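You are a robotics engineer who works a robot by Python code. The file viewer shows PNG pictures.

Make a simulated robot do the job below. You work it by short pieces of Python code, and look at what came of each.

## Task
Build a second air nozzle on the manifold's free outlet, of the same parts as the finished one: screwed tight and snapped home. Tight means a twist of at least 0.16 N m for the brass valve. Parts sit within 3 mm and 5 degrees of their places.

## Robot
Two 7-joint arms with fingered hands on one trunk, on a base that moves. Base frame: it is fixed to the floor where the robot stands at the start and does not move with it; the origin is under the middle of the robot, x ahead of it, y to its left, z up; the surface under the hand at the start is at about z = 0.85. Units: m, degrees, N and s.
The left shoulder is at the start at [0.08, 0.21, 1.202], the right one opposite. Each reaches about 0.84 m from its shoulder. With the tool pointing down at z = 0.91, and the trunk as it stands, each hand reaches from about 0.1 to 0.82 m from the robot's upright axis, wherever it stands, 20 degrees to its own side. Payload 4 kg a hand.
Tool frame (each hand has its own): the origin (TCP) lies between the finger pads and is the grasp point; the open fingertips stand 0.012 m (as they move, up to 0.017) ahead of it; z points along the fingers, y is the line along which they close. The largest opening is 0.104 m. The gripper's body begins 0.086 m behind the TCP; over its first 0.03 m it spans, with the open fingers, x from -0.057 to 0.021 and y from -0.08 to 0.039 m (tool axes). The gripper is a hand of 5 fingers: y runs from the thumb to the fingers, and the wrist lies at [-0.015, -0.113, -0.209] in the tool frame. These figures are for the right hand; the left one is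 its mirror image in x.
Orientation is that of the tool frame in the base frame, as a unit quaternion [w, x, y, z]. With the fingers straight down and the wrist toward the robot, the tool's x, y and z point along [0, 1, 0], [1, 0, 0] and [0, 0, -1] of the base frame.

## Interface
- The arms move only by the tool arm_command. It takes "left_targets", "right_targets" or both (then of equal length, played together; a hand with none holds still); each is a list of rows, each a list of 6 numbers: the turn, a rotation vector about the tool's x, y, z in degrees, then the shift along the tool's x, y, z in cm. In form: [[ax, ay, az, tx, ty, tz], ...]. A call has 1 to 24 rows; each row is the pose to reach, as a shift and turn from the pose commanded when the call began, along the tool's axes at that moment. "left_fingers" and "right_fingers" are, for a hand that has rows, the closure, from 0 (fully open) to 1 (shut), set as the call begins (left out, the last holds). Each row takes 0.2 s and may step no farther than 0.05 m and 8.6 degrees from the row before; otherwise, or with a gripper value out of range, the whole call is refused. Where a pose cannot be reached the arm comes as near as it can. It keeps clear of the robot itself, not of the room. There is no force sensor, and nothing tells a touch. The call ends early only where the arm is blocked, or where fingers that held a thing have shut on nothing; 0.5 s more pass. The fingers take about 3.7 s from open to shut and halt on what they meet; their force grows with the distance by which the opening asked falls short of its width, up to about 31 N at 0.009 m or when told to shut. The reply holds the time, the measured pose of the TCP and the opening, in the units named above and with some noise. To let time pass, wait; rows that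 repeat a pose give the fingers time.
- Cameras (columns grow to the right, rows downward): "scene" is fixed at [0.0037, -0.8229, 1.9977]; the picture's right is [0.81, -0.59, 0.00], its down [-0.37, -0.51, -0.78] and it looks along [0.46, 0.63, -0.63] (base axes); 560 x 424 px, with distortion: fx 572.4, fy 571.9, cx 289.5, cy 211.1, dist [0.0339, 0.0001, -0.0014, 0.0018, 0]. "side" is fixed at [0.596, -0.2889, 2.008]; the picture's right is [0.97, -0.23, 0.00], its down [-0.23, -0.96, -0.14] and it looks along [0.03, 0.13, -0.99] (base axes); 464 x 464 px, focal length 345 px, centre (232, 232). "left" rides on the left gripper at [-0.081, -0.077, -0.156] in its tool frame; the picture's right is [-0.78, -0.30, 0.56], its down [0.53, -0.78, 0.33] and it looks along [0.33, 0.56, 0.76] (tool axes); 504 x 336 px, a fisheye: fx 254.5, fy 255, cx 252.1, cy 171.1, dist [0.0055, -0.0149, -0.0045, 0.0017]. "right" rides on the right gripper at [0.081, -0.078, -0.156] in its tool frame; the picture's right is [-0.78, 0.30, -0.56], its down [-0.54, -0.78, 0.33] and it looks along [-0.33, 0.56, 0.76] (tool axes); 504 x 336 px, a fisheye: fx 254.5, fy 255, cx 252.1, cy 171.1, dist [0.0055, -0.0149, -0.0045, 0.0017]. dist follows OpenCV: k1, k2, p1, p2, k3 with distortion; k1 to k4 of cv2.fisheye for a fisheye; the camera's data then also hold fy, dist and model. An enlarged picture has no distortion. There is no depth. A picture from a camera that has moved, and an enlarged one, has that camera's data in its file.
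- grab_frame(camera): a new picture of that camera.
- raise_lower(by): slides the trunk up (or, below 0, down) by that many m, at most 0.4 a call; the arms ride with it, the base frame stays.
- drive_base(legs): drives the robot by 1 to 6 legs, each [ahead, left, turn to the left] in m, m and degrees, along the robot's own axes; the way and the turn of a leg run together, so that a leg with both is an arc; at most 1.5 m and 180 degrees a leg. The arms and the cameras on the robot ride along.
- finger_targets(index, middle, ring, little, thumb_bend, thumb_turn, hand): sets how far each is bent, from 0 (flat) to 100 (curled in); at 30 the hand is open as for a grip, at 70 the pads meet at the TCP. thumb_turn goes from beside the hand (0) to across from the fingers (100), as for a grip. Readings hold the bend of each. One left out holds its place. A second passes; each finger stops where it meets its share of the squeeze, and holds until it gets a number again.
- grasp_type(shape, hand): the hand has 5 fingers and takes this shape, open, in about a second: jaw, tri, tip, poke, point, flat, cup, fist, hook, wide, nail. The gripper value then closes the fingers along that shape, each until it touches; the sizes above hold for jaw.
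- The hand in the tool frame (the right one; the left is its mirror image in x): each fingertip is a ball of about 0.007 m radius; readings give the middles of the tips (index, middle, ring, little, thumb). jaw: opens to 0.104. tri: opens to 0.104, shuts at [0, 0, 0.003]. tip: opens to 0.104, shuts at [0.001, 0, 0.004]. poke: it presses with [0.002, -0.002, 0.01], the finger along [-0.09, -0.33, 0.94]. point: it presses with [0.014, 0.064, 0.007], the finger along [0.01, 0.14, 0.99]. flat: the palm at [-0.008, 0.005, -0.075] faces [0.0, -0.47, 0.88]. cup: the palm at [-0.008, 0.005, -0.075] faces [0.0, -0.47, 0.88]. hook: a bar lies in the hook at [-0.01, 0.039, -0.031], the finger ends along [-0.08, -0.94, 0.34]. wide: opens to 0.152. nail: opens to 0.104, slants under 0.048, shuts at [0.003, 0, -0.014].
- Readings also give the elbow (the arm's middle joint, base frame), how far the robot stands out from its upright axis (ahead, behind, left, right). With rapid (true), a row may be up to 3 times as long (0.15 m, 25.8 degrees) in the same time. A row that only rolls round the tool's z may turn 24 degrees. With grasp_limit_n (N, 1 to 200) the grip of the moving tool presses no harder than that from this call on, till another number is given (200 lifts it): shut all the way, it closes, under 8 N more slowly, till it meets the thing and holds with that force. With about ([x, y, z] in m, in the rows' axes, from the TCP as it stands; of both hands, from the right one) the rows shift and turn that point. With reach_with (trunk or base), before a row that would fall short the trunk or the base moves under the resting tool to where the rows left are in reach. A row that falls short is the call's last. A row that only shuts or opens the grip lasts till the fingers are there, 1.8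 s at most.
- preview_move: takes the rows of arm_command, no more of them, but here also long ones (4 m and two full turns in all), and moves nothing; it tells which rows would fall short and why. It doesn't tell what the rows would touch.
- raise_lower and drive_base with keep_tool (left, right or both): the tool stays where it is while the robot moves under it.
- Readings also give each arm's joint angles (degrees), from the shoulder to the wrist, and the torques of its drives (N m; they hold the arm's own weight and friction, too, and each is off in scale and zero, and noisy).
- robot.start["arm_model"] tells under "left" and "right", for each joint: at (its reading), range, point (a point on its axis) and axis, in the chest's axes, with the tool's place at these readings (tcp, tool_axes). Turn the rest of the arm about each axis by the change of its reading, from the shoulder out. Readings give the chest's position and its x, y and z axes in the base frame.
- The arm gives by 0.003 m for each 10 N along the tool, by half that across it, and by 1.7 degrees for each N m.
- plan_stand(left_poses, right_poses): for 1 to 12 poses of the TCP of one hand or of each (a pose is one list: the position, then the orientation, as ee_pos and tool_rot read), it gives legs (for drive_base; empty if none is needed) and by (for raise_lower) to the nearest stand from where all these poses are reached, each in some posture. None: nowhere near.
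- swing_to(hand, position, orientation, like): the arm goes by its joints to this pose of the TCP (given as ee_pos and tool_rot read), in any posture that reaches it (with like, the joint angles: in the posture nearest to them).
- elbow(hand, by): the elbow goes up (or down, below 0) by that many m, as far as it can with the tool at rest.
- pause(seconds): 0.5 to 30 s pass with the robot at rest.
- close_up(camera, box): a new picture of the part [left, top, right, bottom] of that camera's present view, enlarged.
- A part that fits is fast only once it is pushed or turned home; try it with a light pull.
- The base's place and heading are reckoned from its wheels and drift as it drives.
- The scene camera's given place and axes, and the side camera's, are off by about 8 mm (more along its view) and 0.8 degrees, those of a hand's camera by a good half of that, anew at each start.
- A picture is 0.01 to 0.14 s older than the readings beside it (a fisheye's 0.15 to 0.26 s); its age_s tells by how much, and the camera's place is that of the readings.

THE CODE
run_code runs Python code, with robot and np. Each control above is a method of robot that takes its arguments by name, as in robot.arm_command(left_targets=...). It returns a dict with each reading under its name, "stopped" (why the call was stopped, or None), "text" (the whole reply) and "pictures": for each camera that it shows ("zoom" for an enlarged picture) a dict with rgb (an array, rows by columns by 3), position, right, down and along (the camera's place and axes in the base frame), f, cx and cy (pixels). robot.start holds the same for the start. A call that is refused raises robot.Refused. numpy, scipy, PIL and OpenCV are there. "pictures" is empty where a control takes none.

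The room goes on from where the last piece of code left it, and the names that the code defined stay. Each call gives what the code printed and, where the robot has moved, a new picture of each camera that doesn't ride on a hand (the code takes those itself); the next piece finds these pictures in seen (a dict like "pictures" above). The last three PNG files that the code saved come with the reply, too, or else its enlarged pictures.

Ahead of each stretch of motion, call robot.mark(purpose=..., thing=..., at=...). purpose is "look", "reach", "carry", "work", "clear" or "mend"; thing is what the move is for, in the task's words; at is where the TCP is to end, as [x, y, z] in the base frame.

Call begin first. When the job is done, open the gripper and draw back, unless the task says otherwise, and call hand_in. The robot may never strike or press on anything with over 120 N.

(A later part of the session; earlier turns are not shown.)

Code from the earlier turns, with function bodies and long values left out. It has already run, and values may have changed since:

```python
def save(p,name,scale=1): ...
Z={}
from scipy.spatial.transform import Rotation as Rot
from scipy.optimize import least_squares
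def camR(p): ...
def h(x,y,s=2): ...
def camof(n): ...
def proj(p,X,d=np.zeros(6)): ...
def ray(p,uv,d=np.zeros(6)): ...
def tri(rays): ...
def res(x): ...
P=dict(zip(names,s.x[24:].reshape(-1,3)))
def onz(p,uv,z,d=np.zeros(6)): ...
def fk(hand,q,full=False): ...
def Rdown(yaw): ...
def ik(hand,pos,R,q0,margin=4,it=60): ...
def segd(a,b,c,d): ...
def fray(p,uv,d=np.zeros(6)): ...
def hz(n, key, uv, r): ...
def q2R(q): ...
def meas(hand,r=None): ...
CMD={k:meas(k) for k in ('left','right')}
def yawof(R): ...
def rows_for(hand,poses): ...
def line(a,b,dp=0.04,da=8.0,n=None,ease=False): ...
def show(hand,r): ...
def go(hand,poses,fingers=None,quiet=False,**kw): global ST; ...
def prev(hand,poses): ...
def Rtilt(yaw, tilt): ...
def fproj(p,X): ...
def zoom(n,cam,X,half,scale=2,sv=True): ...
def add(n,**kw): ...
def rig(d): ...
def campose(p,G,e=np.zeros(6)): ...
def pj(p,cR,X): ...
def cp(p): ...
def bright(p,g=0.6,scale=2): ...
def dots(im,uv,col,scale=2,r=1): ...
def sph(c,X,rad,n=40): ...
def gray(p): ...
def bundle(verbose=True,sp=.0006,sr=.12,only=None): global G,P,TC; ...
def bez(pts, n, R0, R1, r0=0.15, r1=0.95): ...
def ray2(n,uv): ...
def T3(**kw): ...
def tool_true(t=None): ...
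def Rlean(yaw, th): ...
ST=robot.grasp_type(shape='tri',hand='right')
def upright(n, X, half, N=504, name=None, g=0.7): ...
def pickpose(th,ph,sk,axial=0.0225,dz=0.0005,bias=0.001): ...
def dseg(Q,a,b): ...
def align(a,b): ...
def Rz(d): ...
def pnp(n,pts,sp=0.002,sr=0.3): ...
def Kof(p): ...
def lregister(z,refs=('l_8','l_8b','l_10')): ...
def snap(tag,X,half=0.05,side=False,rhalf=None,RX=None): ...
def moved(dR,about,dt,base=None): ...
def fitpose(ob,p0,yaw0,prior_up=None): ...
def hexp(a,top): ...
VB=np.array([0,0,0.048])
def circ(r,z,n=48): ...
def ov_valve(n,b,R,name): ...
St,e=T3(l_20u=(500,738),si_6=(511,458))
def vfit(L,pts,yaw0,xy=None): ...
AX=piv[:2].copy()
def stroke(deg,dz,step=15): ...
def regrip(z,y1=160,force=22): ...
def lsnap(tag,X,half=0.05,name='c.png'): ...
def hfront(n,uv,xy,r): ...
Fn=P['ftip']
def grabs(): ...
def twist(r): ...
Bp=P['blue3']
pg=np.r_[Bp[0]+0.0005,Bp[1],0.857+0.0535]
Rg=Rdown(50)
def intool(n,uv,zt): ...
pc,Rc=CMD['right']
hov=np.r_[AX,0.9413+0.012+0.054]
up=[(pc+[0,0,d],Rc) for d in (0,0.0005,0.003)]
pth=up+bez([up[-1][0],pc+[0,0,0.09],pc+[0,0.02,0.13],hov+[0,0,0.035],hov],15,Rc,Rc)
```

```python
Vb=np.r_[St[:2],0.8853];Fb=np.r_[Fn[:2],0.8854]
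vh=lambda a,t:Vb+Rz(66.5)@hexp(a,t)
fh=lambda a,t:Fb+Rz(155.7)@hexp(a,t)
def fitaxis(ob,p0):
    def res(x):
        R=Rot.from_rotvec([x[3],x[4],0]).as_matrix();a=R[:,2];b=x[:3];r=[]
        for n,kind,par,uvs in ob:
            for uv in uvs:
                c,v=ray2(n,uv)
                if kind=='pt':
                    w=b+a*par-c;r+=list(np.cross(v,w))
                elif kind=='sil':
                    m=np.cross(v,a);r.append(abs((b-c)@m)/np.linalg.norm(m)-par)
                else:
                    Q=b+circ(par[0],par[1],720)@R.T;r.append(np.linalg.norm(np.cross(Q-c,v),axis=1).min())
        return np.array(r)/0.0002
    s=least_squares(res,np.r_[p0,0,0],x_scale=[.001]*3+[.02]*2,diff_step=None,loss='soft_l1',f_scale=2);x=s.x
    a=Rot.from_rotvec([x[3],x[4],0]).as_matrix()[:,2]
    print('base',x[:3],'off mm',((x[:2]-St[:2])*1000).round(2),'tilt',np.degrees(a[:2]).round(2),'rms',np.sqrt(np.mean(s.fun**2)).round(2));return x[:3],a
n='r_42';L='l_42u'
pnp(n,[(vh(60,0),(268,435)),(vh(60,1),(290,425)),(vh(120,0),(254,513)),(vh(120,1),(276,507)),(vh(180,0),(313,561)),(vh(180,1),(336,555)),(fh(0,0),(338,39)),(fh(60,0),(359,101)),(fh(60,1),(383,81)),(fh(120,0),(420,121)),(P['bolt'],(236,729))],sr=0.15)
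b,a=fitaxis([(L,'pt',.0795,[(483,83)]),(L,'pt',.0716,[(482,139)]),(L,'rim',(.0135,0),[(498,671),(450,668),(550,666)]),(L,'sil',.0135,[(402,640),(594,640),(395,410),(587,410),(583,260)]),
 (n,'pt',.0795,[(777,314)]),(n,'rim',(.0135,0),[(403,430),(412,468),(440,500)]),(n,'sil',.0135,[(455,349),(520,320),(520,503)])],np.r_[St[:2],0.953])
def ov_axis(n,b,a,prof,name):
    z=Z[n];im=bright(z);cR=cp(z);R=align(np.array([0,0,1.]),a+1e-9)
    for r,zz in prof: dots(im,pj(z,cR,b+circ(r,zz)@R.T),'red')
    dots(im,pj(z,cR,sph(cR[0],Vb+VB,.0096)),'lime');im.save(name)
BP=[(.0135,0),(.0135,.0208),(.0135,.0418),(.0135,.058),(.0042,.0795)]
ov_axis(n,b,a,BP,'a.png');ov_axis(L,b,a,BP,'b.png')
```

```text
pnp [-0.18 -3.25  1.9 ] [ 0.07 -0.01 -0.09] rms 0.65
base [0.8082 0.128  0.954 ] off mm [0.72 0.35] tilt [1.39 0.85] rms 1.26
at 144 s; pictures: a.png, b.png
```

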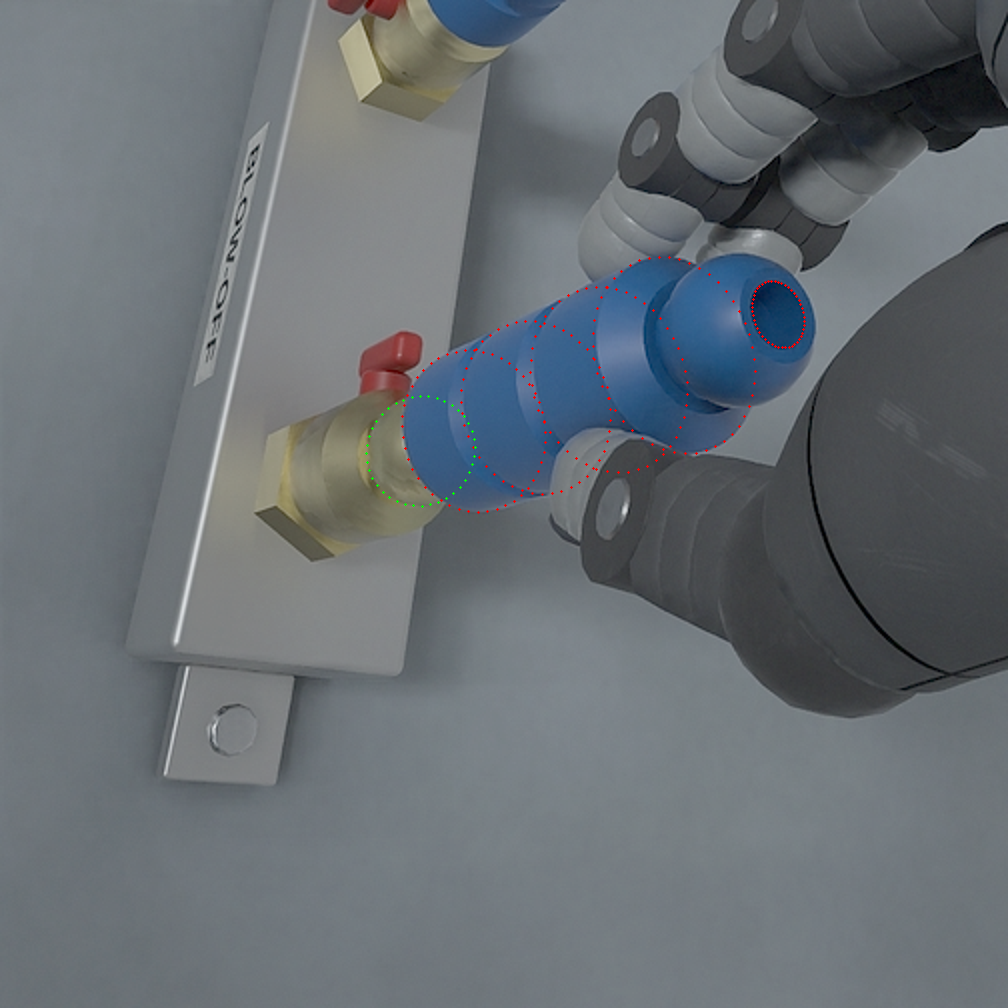

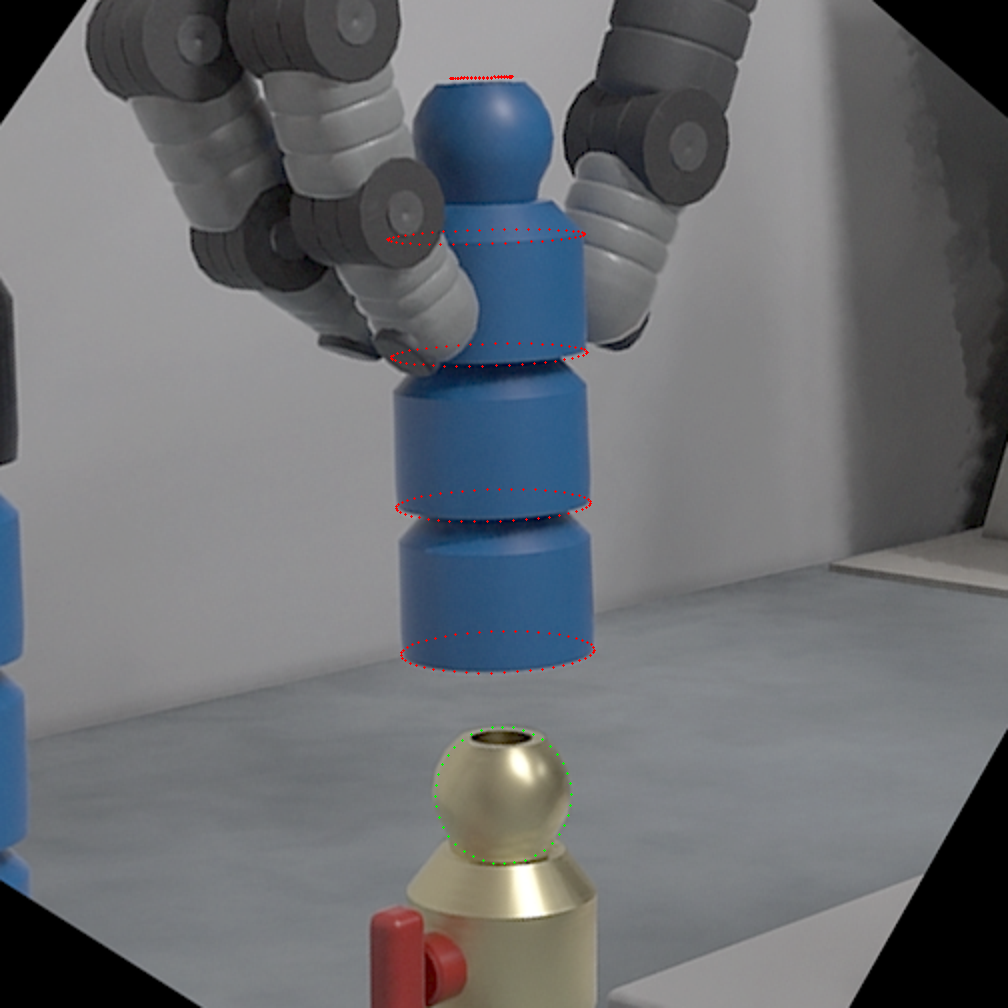

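```python
def settle_on(b,a,ds,fr=None):
    pc,Rc=CMD['right'];rv=Rot.from_matrix(align(a,np.array([0,0,1.]))).as_rotvec();dxy=np.r_[St[:2]-b[:2],0]
    fr=fr or [min(1,(i+1)/3) for i in range(len(ds))]
    return [moved(Rot.from_rotvec(rv*f).as_matrix(),b,dxy*f-[0,0,d]) for f,d in zip(fr,ds)]
TAU0=np.array(ST['right_joint torques'])
def force():
    p_,Rt_,pts,axs=fk('right',ST['right_joint angles'],True);Jv=np.cross(axs,p_-pts);w=1/np.array([.4,.5,.5,.5,.15,.15,.05])
    F=np.linalg.lstsq(Jv*w[:,None],(np.array(ST['right_joint torques'])-TAU0)*w,rcond=None)[0];print('force by hand',F.round(1));return F
go('right',settle_on(b,a,[.003,.007,.011,.014,.017,.019,.021,.022,.022]));force()
snap('43',np.r_[St[:2],0.965],0.07,rhalf=0.07,RX=CMD['right'][0]-[0,0,0.03])
```

```text
t=146.2 right pos [0.8056 0.128  0.9851] err_mm [ 0.6  1.3 -0.1] rot_err [-0.01 -0.01 -0.13] yaw 49.9 open 0.017 stopped None
   q [45.1, 96.3, -96.6, 108.9, 81.2, -44.5, 19.0] tau [-0.02, 8.77, 4.83, 0.84, -0.12, 0.53, -0.06] chest z 1.2009
force by hand [-1.6 -1.2 -1.2]
r_43 [146, 144, 310, 308] 668.7 331.8 76.0 [0.6902 0.1178 1.1395]
l_43 [290, 72, 388, 170] 1052.4 -158.1 494.8 [0.6791 0.4999 1.038 ]
 left reg [0.03 0.86] 4 [0.08 0.08]
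[[0.0081, 0.0152, 0.0045], [-0.0086, 0.0149, 0.0028], [-0.0249, -0.0037, -0.0661], [-0.0377, -0.0062, -0.0698], [0.0013, -0.0177, 0.0026]] [64.0, 65.0, 100.0, 100.0, 62.0, 100.0]
at 146 s; pictures: scene, side, a.png, b.png
```

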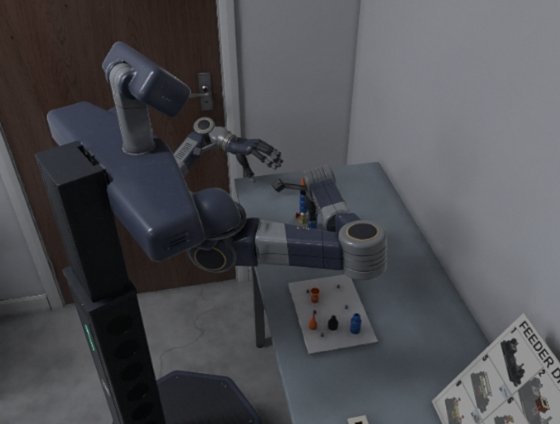

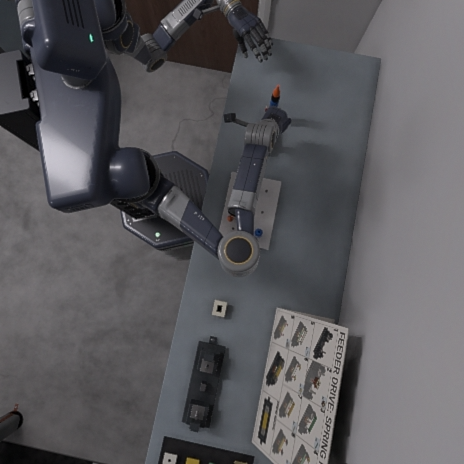

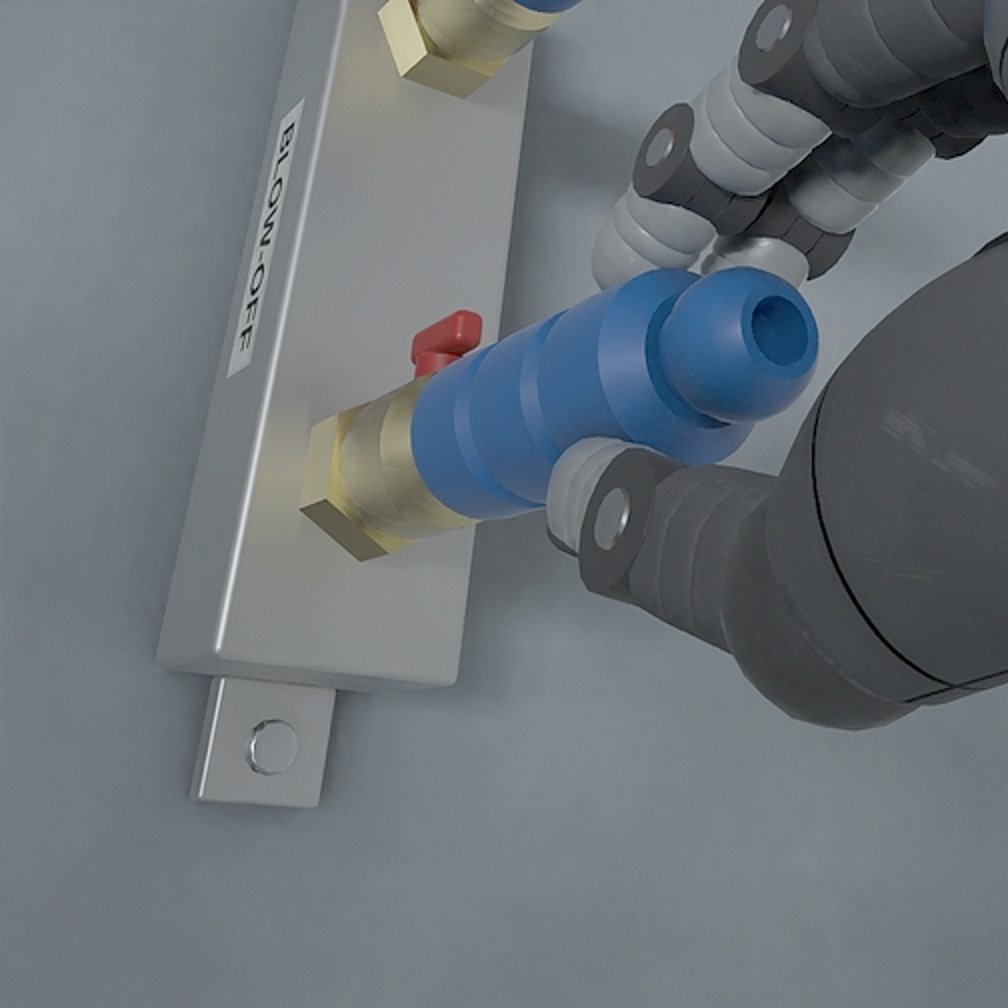

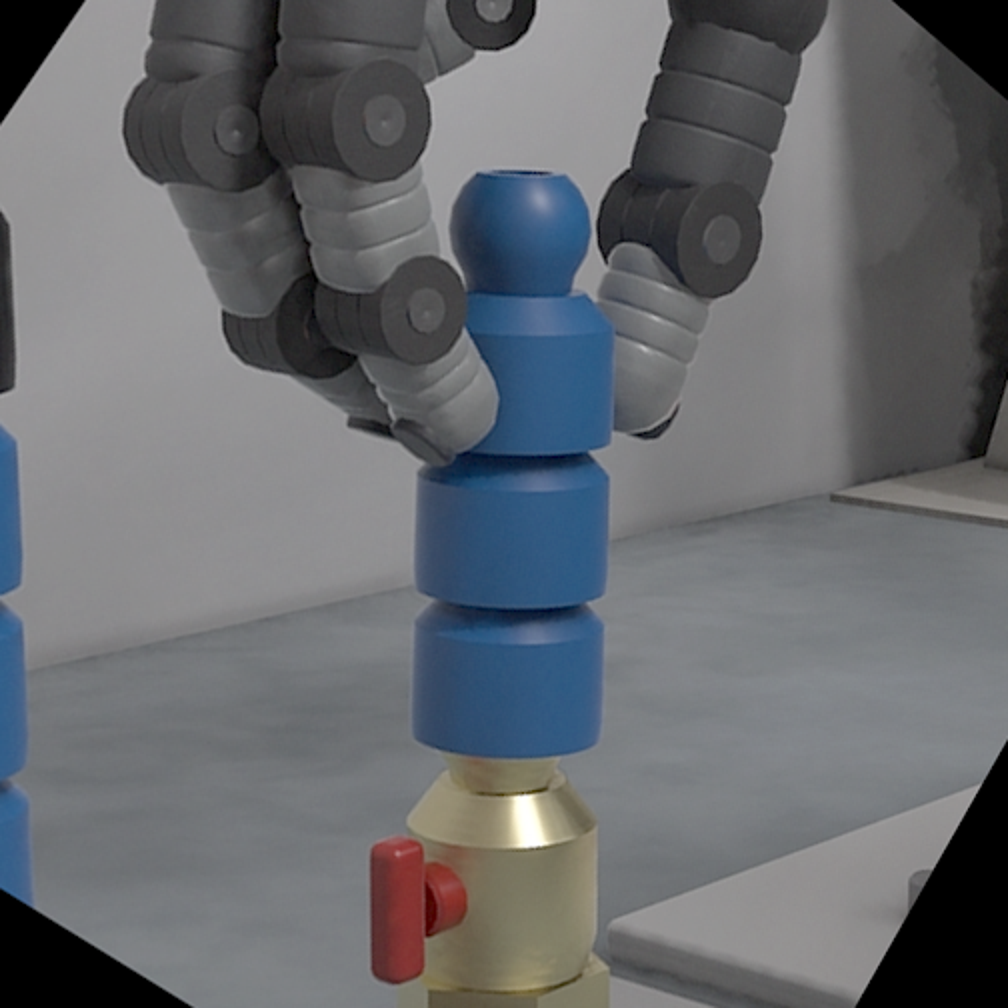

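```python
n='r_43';L='l_43u'
pnp(n,[(vh(60,0),(314,427)),(vh(60,1),(339,413)),(vh(120,0),(300,510)),(vh(120,1),(326,501)),(vh(180,0),(361,561)),(vh(180,1),(389,552)),(fh(0,0),(377,10)),(fh(60,0),(401,76)),(fh(60,1),(428,54)),(fh(120,0),(464,98)),(P['bolt'],(276,745))],sr=0.15)
b,a=fitaxis([(L,'pt',.0792,[(521,174)]),(L,'pt',.0716,[(520,230)]),(L,'rim',(.0135,0),[(507,759),(460,755),(560,755)]),(L,'sil',.0135,[(413,720),(602,720),(416,500),(609,500),(614,350)]),
 (n,'pt',.0792,[(781,329)]),(n,'rim',(.0135,0),[(410,440),(420,477),(450,510)])],np.r_[St[:2],0.932])
gp=b+a*0.05;dxy=np.r_[St[:2]-gp[:2],0];print(dxy)
pc,Rc=CMD['right'];dz=b[2]-0.9275
robot.mark(purpose="work",thing="blue three-link hose",at=[float(v) for v in pc+dxy-[0,0,dz]])
go('right',[(pc+dxy*f-[0,0,d],Rc) for f,d in [(.6,.001),(1,.003),(1,.005),(1,.007),(1,.009),(1,.010),(1,.010)]]);force()
snap('44',np.r_[St[:2],0.965],0.07,rhalf=0.07,RX=CMD['right'][0]-[0,0,0.025])
```

```text
pnp [-0.33 -1.77  1.  ] [0.   0.04 0.01] rms 0.73
base [0.8073 0.127  0.9318] off mm [-0.26 -0.58] tilt [-1.34 -0.38] rms 0.9
[0.0014 0.0009 0.    ]
t=147.6 right pos [0.807  0.1272 0.9803] err_mm [ 0.5 -0.5  5.1] rot_err [ 0.12 -0.3  -0.03] yaw 50.0 open 0.0171 stopped None
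   q [44.6, 95.4, -97.3, 108.3, 80.1, -44.1, 19.3] tau [-1.06, 7.59, 1.31, 1.07, 0.25, -0.46, -0.2] chest z 1.2014
force by hand [ -1.8  -0.2 -11.1]
r_44 [146, 144, 310, 308] 668.7 331.8 76.0 [0.6913 0.1186 1.1341]
l_44 [290, 72, 388, 170] 1052.4 -158.1 494.8 [0.6785 0.4997 1.0381]
 left reg [-0.81  2.08] 4 [0.05 0.06]
[[0.0081, 0.0152, 0.0045], [-0.0087, 0.0155, 0.0034], [-0.0249, -0.0037, -0.0661], [-0.0377, -0.0062, -0.0698], [-0.0002, -0.0184, 0.0021]] [64.0, 64.0, 100.0, 100.0, 62.0, 100.0]
at 148 s; pictures: scene, side, a.png, b.png
```

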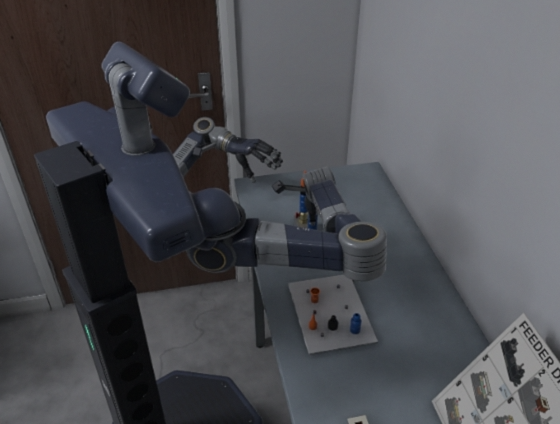

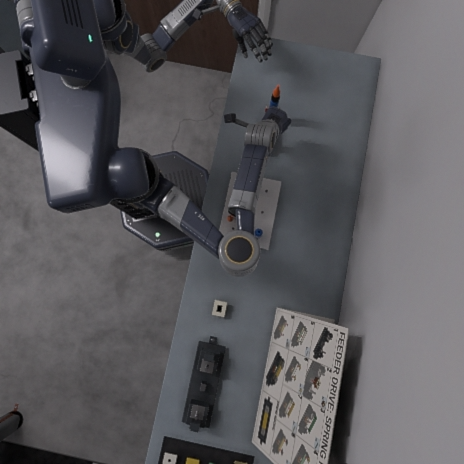

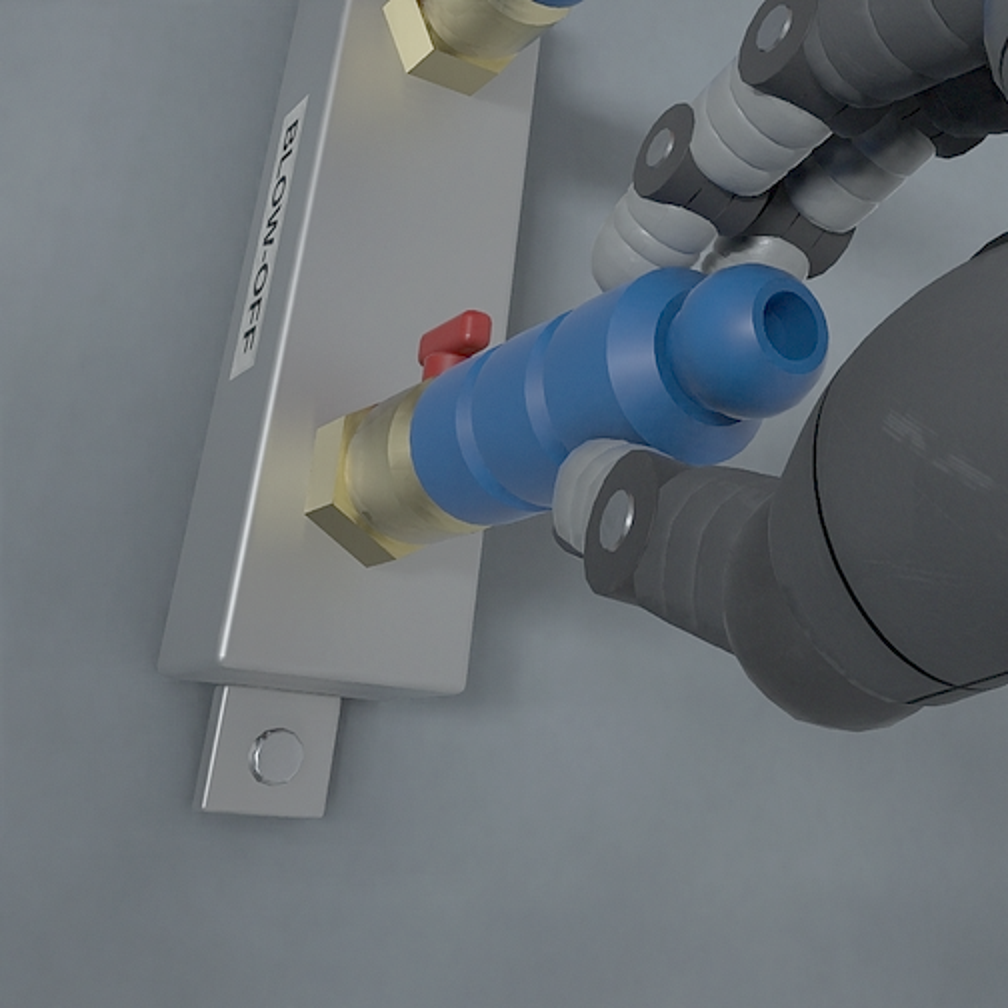

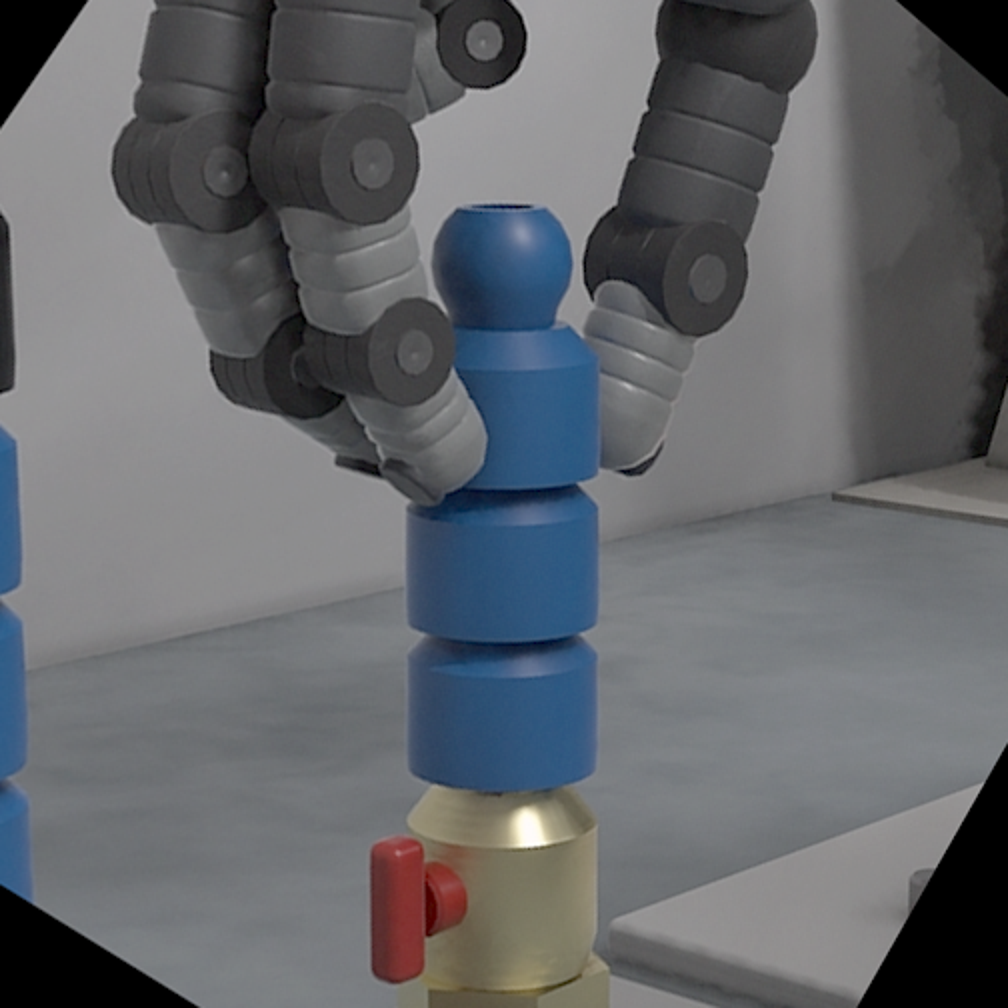

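```python
print('bottom',hfront('l_44u',(502,792),St,.0135),'shoulder',hfront('l_44u',(502,848),St,.0135),'top',hfront('l_44u',(502,208),St,0))
pc,Rc=CMD['right']
go('right',[(pc+[0,0,d],Rc) for d in (.003,.006,.0078,.0085,.0085)]);force()
lsnap('45',np.r_[St[:2],0.965],0.07)
```

```text
bottom 0.9274 shoulder 0.9194 top 1.006
t=148.7 right pos [0.8067 0.1285 0.9811] err_mm [ 0.2  0.8 -2.6] rot_err [-0.09  0.14  0.01] yaw 50.0 open 0.017 stopped None
   q [44.6, 95.9, -97.5, 108.3, 80.8, -44.1, 19.1] tau [0.9, 9.82, 6.03, 0.09, -0.44, 0.72, -0.15] chest z 1.2031
force by hand [-0.7 -3.2  2.8]
l_45 [290, 73, 388, 170] 1054.6 -158.4 492.7 [0.6782 0.5015 1.0392]
 left reg [ 1.25 -0.97] 4 [0.08 0.05]
at 149 s; pictures: scene, side, c.png
```

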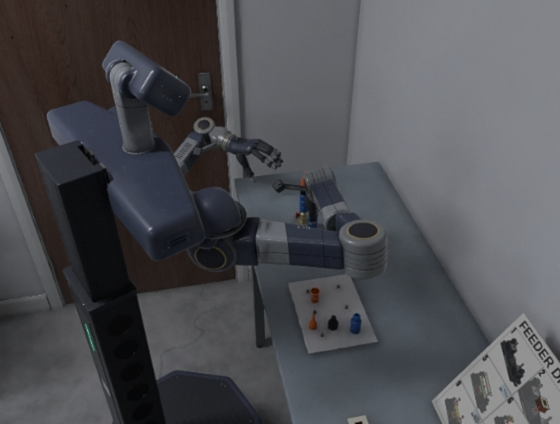

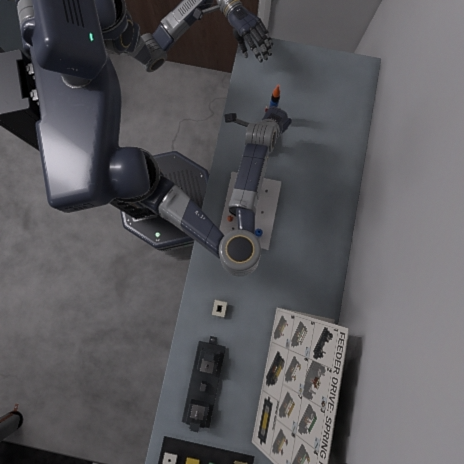

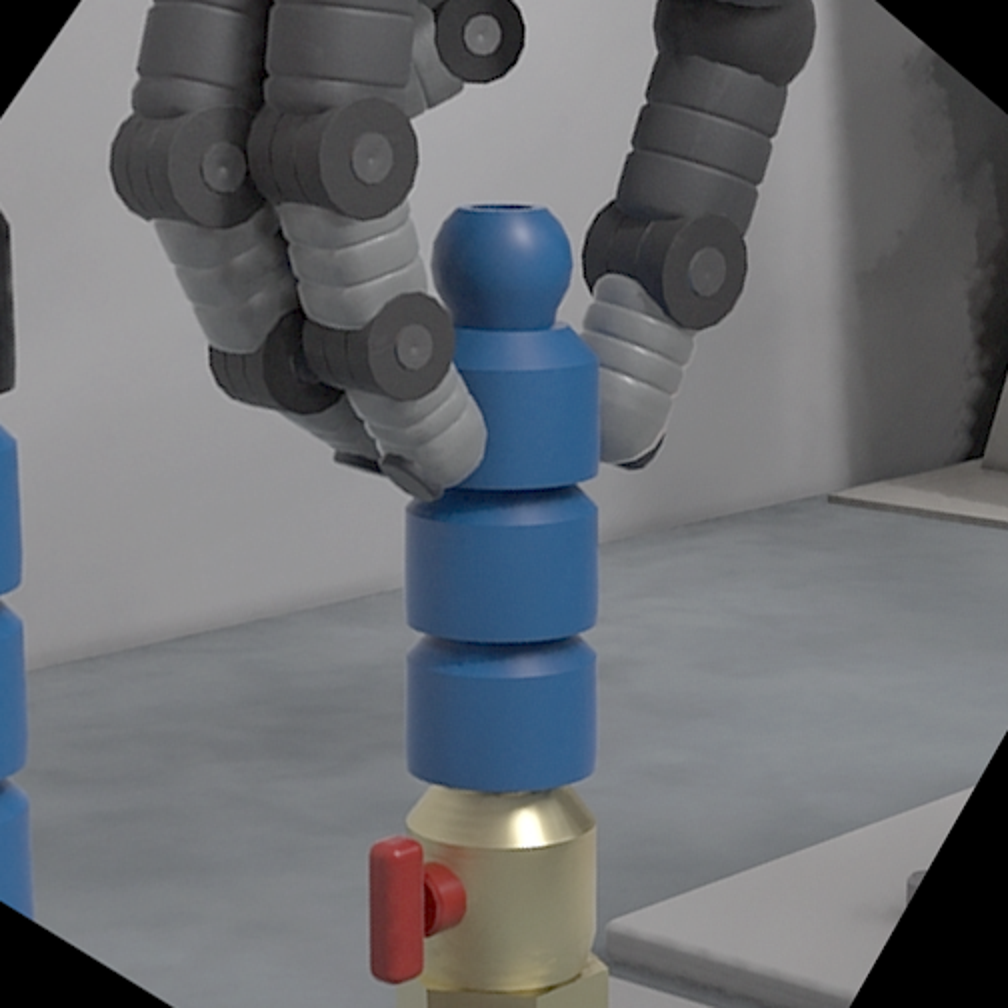

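```python
Kp=P['black'];Rg=Rdown(90);pg=np.r_[Kp[0]+0.0007,Kp[1]+0.001,0.857+0.0168]
pc,Rc=CMD['right']
robot.mark(purpose="clear",thing="blue three-link hose",at=[float(v) for v in pc+[0,0,0.05]])
p1=pc-[0,0,0.002]
go('right',[(p1,Rc)]*4,fingers=0.57,quiet=True);print(ST['right_opening'])
pth=bez([p1,p1+[0,0,0.06],p1+[0,0,0.10],pg+[0,0,0.19],pg+[0,0,0.11],pg+[0,0,0.07],pg],22,Rc,Rg,r0=0.15,r1=0.7)
print(np.array([p for p,_ in pth]))
r=prev('right',pth)
if 'every row is in reach' in r['text']:
    robot.mark(purpose="reach",thing="black adapter",at=[float(v) for v in pg])
    go('right',pth+pth[-1:])
    snap('50',np.r_[Kp[:2],0.885],0.06,rhalf=0.06,RX=pg)
```

```text
0.0447
[[ 0.8065  0.1276  0.9874]
 [ 0.8063  0.1274  0.9957]
 [ 0.8056  0.126   1.0059]
 [ 0.8037  0.1223  1.017 ]
 [ 0.7996  0.1145  1.0279]
 [ 0.7926  0.1009  1.0374]
 [ 0.7823  0.081   1.0444]
 [ 0.7688  0.055   1.0477]
 [ 0.753   0.0246  1.0468]
 [ 0.7363 -0.0077  1.0413]
 [ 0.7201 -0.0389  1.0317]
 [ 0.7059 -0.0664  1.0184]
 [ 0.6944 -0.0886  1.0025]
 [ 0.686  -0.1047  0.985 ]
 [ 0.6805 -0.1153  0.9669]
 [ 0.6774 -0.1214  0.9491]
 [ 0.6758 -0.1244  0.9321]
 [ 0.6752 -0.1256  0.9164]
 [ 0.675  -0.126   0.9022]
 [ 0.6749 -0.1261  0.89  ]
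 [ 0.6749 -0.1261  0.8804]
 [ 0.6749 -0.1261  0.8738]]
every row is in reach
right fingertips at the last pose, as now bent (base frame): [[0.666, -0.096, 0.869], [0.683, -0.096, 0.869], [0.7, -0.133, 0.933], [0.711, -0.134, 0.939], [0.675, -0.157, 0.87]]
t=155.4 right pos [ 0.6755 -0.1277  0.8728] err_mm [ 0.6 -1.6 -1. ] rot_err [ 0.11 -0.   -0.11] yaw 89.9 open 0.0452 stopped None
   q [91.7, 69.7, -97.9, 97.9, 105.9, -81.0, -85.9] tau [-1.02, 8.92, 5.03, 2.57, 0.87, 0.21, -0.03] chest z 1.2019
r_50 [169, 135, 328, 294] 715.7 264.0 109.7 [ 0.5958 -0.2054  1.0299]
l_50 [392, 64, 444, 116] 1237.6 -772.8 759.3 [0.6794 0.4996 1.0387]
 left reg [0.02 0.27] 14 [0.15 0.13]
[[0.0086, 0.0285, 0.0043], [-0.0078, 0.0289, 0.0035], [-0.025, -0.0078, -0.0566], [-0.0369, -0.0083, -0.0615], [-0.0009, -0.0306, 0.0041]] [53.0, 53.0, 95.0, 96.0, 52.0, 100.0]
at 155 s; pictures: scene, side, a.png, b.png
```

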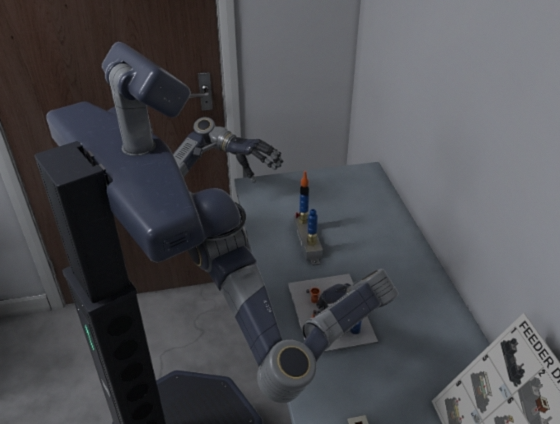

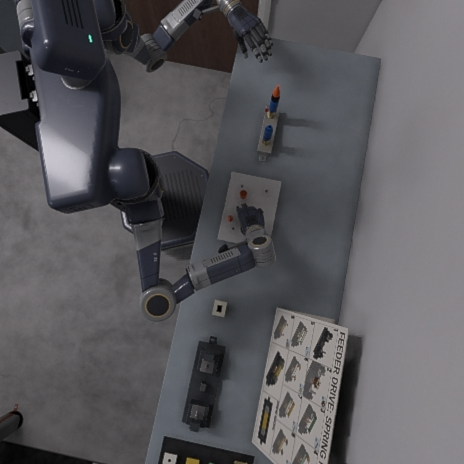

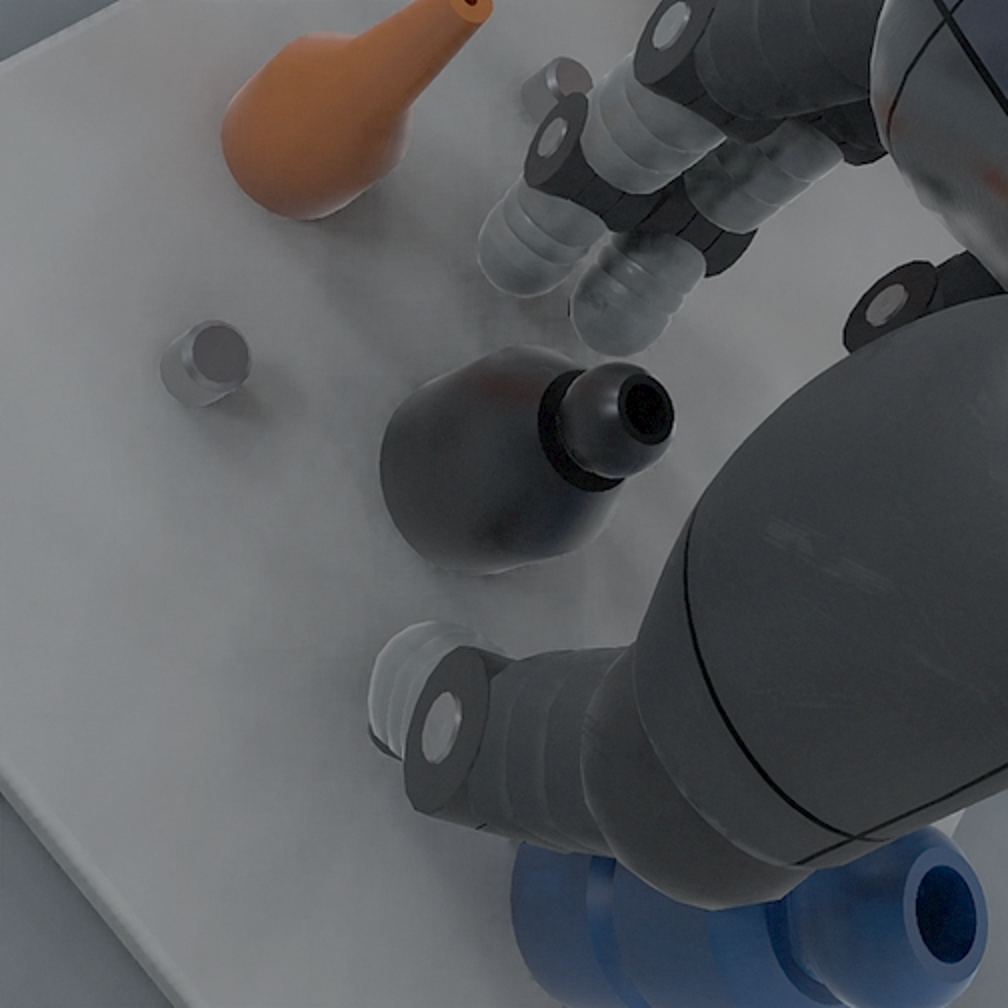

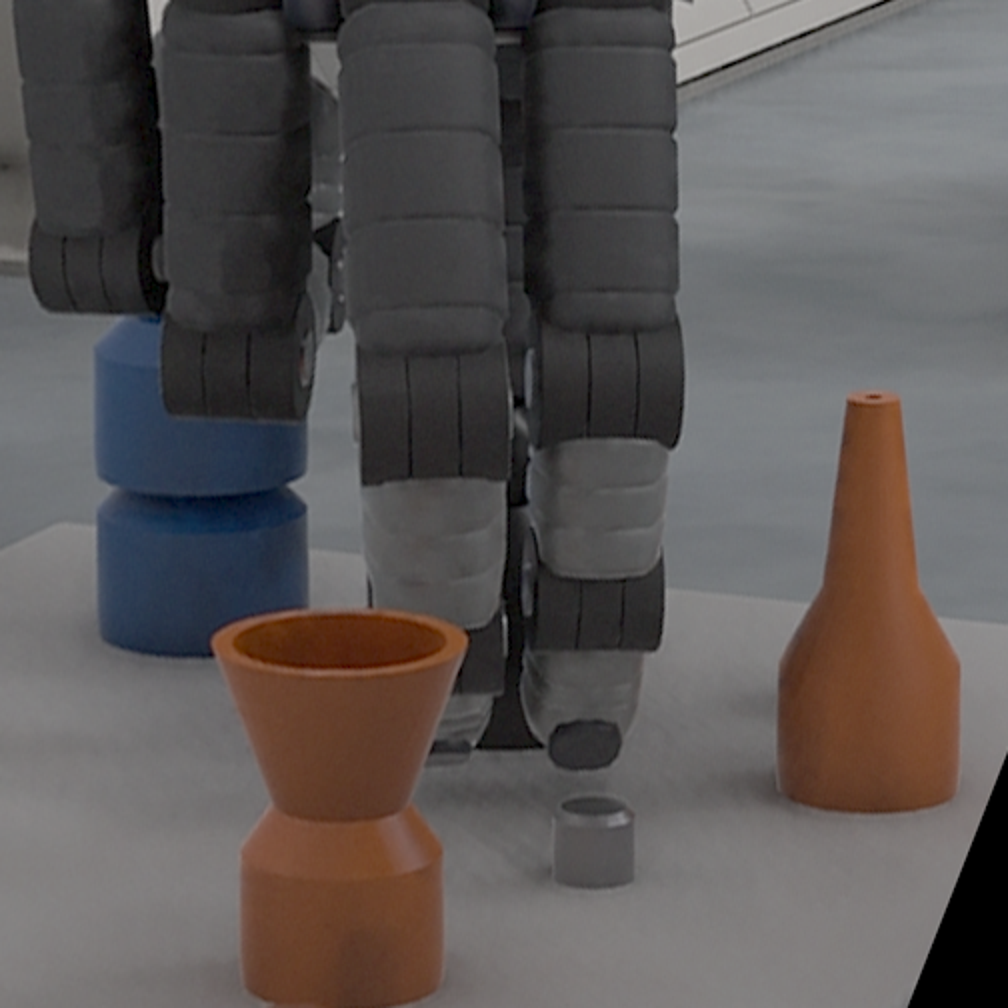

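```python
pnp('r_50',[(P['black'],(646,410)),(P['blue2'],(946,914)),(P['peg3'],(219,354))],sp=0.002,sr=0.12)
pt,Rt=tool_true();it=Rt.T@(P['black']-pt);print('black top in tool',it,'tcp z',pt[2])
X,e=T3(r_50=(526,249),l_50u=(581,700));print('index',(1000*Rg.T@(X-np.r_[Kp[:2],0.857])).round(1),e)
sh=np.clip(it[:2]-[0.0018,0.0008],-0.003,0.003);print(sh)
pc,Rc=CMD['right']
go('right',[(pc+Rc@np.r_[sh,0],Rc)]*9,fingers=1.0,grasp_limit_n=24)
snap('51',np.r_[Kp[:2],0.885],0.06,rhalf=0.06,RX=pg)
```

```text
pnp [-1.69 -0.6   0.33] [ 0.01 -0.   -0.01] rms 0.35
black top in tool [-0.0004  0.0012 -0.024 ] tcp z 0.8731317799653006
index [  8.4  28.7 -11.8] [0.1, 0.1]
[-0.0022  0.0004]
t=157.7 right pos [ 0.6769 -0.126   0.8738] err_mm [-0.3 -0.3  0. ] rot_err [ 0.11 -0.   -0.11] yaw 89.9 open 0.0177 stopped None
   q [91.5, 69.6, -97.9, 97.9, 105.7, -80.9, -85.8] tau [-1.01, 8.67, 4.71, 2.91, 0.8, 0.18, -0.11] chest z 1.2019
r_51 [167, 135, 327, 295] 710.0 269.2 108.5 [ 0.5971 -0.2036  1.0293]
l_51 [392, 64, 444, 116] 1237.6 -772.8 759.3 [0.6794 0.4996 1.0387]
 left reg [0.26 0.2 ] 9 [0.19 0.22]
[[0.01, 0.0151, 0.0035], [-0.0094, 0.0129, 0.003], [-0.0257, -0.0072, -0.0621], [-0.036, -0.0067, -0.0677], [0.0006, -0.018, 0.0028]] [64.0, 66.0, 100.0, 100.0, 61.0, 100.0]
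at 158 s; pictures: scene, side, a.png, b.png
```

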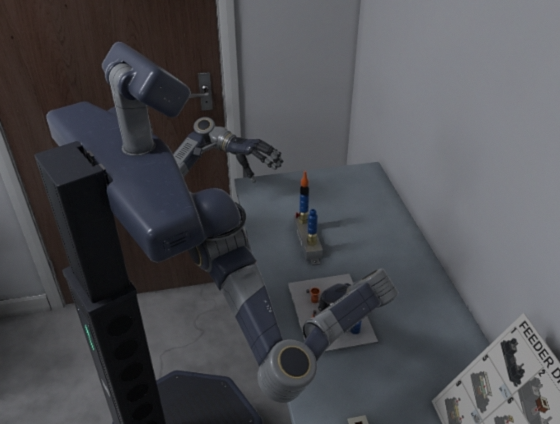

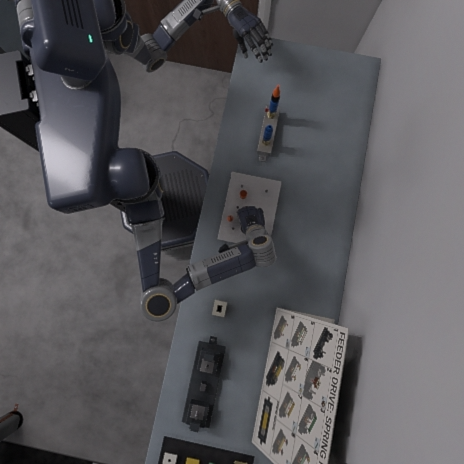

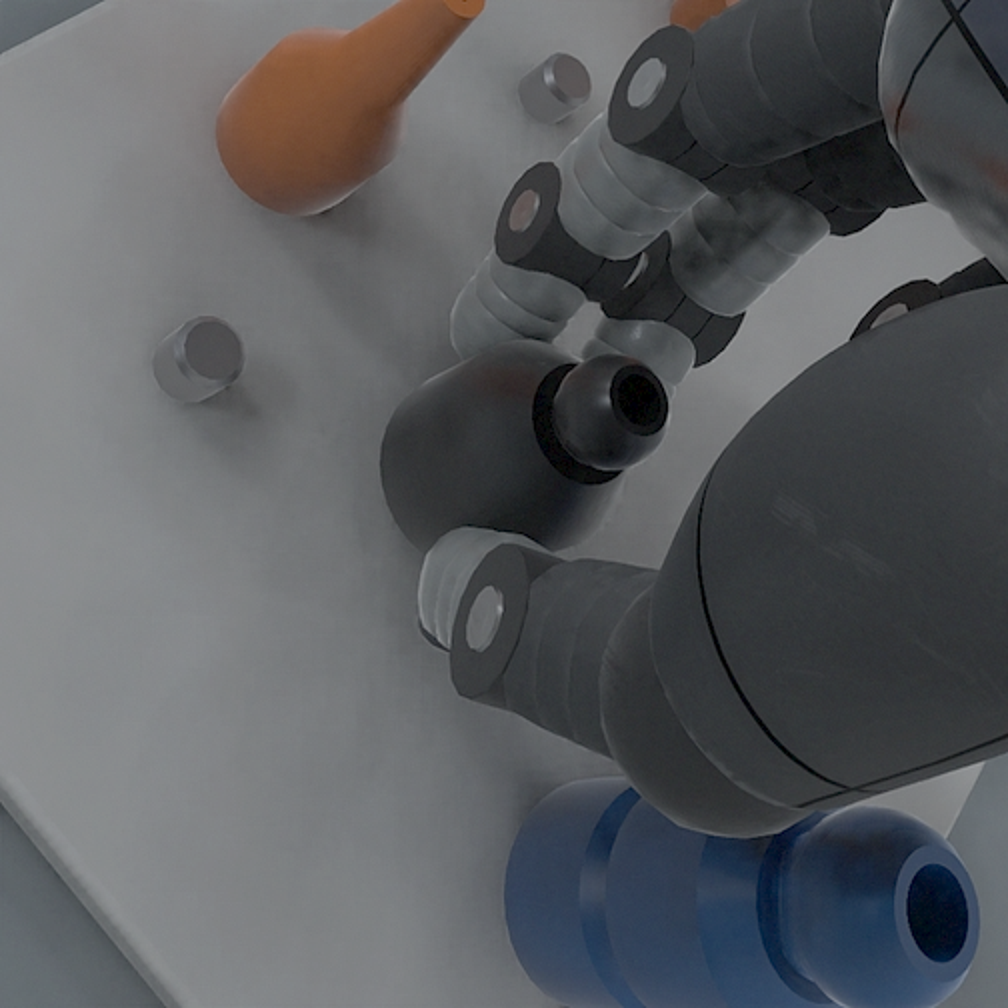

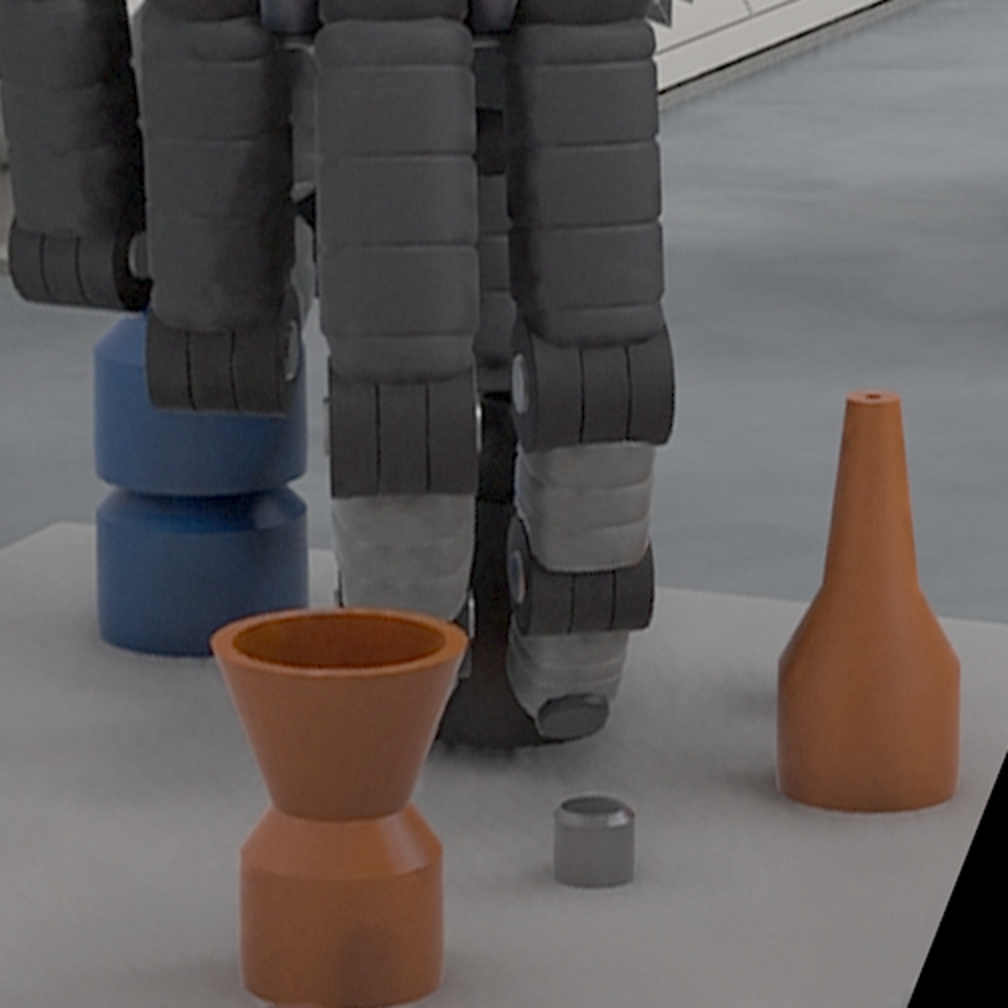

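```python
pc,Rc=CMD['right'];R1=Rdown(45);hov=np.r_[AX[0],AX[1],1.006+0.011+0.017]
robot.mark(purpose="carry",thing="black adapter",at=[float(AX[0]),float(AX[1]),1.013])
up=[(pc+[0,0,0.002],Rc)]
pth=up+bez([up[-1][0],pc+[0,0,0.10],pc+[0,0,0.20],hov+[0,0,0.05],hov+[0,0,0.02],hov],19,Rc,R1,r0=0.22,r1=0.8)
print(np.array([p for p,_ in pth]))
go('right',pth+pth[-1:]);TAU0=np.array(ST['right_joint torques'])
snap('52',np.r_[St[:2],1.01],0.06,rhalf=0.085,RX=hov-[0,0,0.04])
```

```text
[[ 0.6772 -0.1257  0.8758]
 [ 0.6772 -0.1256  0.8852]
 [ 0.6773 -0.1254  0.9   ]
 [ 0.678  -0.1241  0.9193]
 [ 0.6799 -0.1203  0.9418]
 [ 0.6841 -0.1121  0.966 ]
 [ 0.6915 -0.0978  0.9901]
 [ 0.7024 -0.0764  1.0123]
 [ 0.7167 -0.0486  1.0311]
 [ 0.7333 -0.016   1.0455]
 [ 0.7509  0.0182  1.055 ]
 [ 0.7676  0.0508  1.0597]
 [ 0.7818  0.0787  1.0603]
 [ 0.7928  0.1     1.0579]
 [ 0.8001  0.1143  1.0536]
 [ 0.8043  0.1225  1.0484]
 [ 0.8062  0.1263  1.0434]
 [ 0.8069  0.1276  1.0391]
 [ 0.807   0.1279  1.036 ]
 [ 0.8071  0.1279  1.034 ]]
t=162.3 right pos [0.8074 0.1283 1.0324] err_mm [ 0.3  0.4 -1.6] rot_err [ 0.17 -0.19 -0.03] yaw 45.0 open 0.0158 stopped None
   q [44.0, 98.4, -86.8, 108.3, 84.3, -55.7, 24.2] tau [-0.93, 9.06, 5.71, -0.61, -0.27, 0.93, -0.06] chest z 1.201
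r_52 [127, 130, 320, 323] 538.6 335.2 96.3 [0.6961 0.1307 1.1886]
l_52 [280, 56, 365, 141] 1245.5 -137.6 652.1 [0.6788 0.501  1.0397]
 left reg [-0.24  1.24] 3 [0.   0.09]
[[0.0097, 0.0159, 0.0037], [-0.0094, 0.0129, 0.003], [-0.0253, -0.0036, -0.0659], [-0.0369, -0.0054, -0.0707], [0.0006, -0.018, 0.0028]] [64.0, 66.0, 100.0, 100.0, 61.0, 100.0]
at 162 s; pictures: scene, side, a.png, b.png
```

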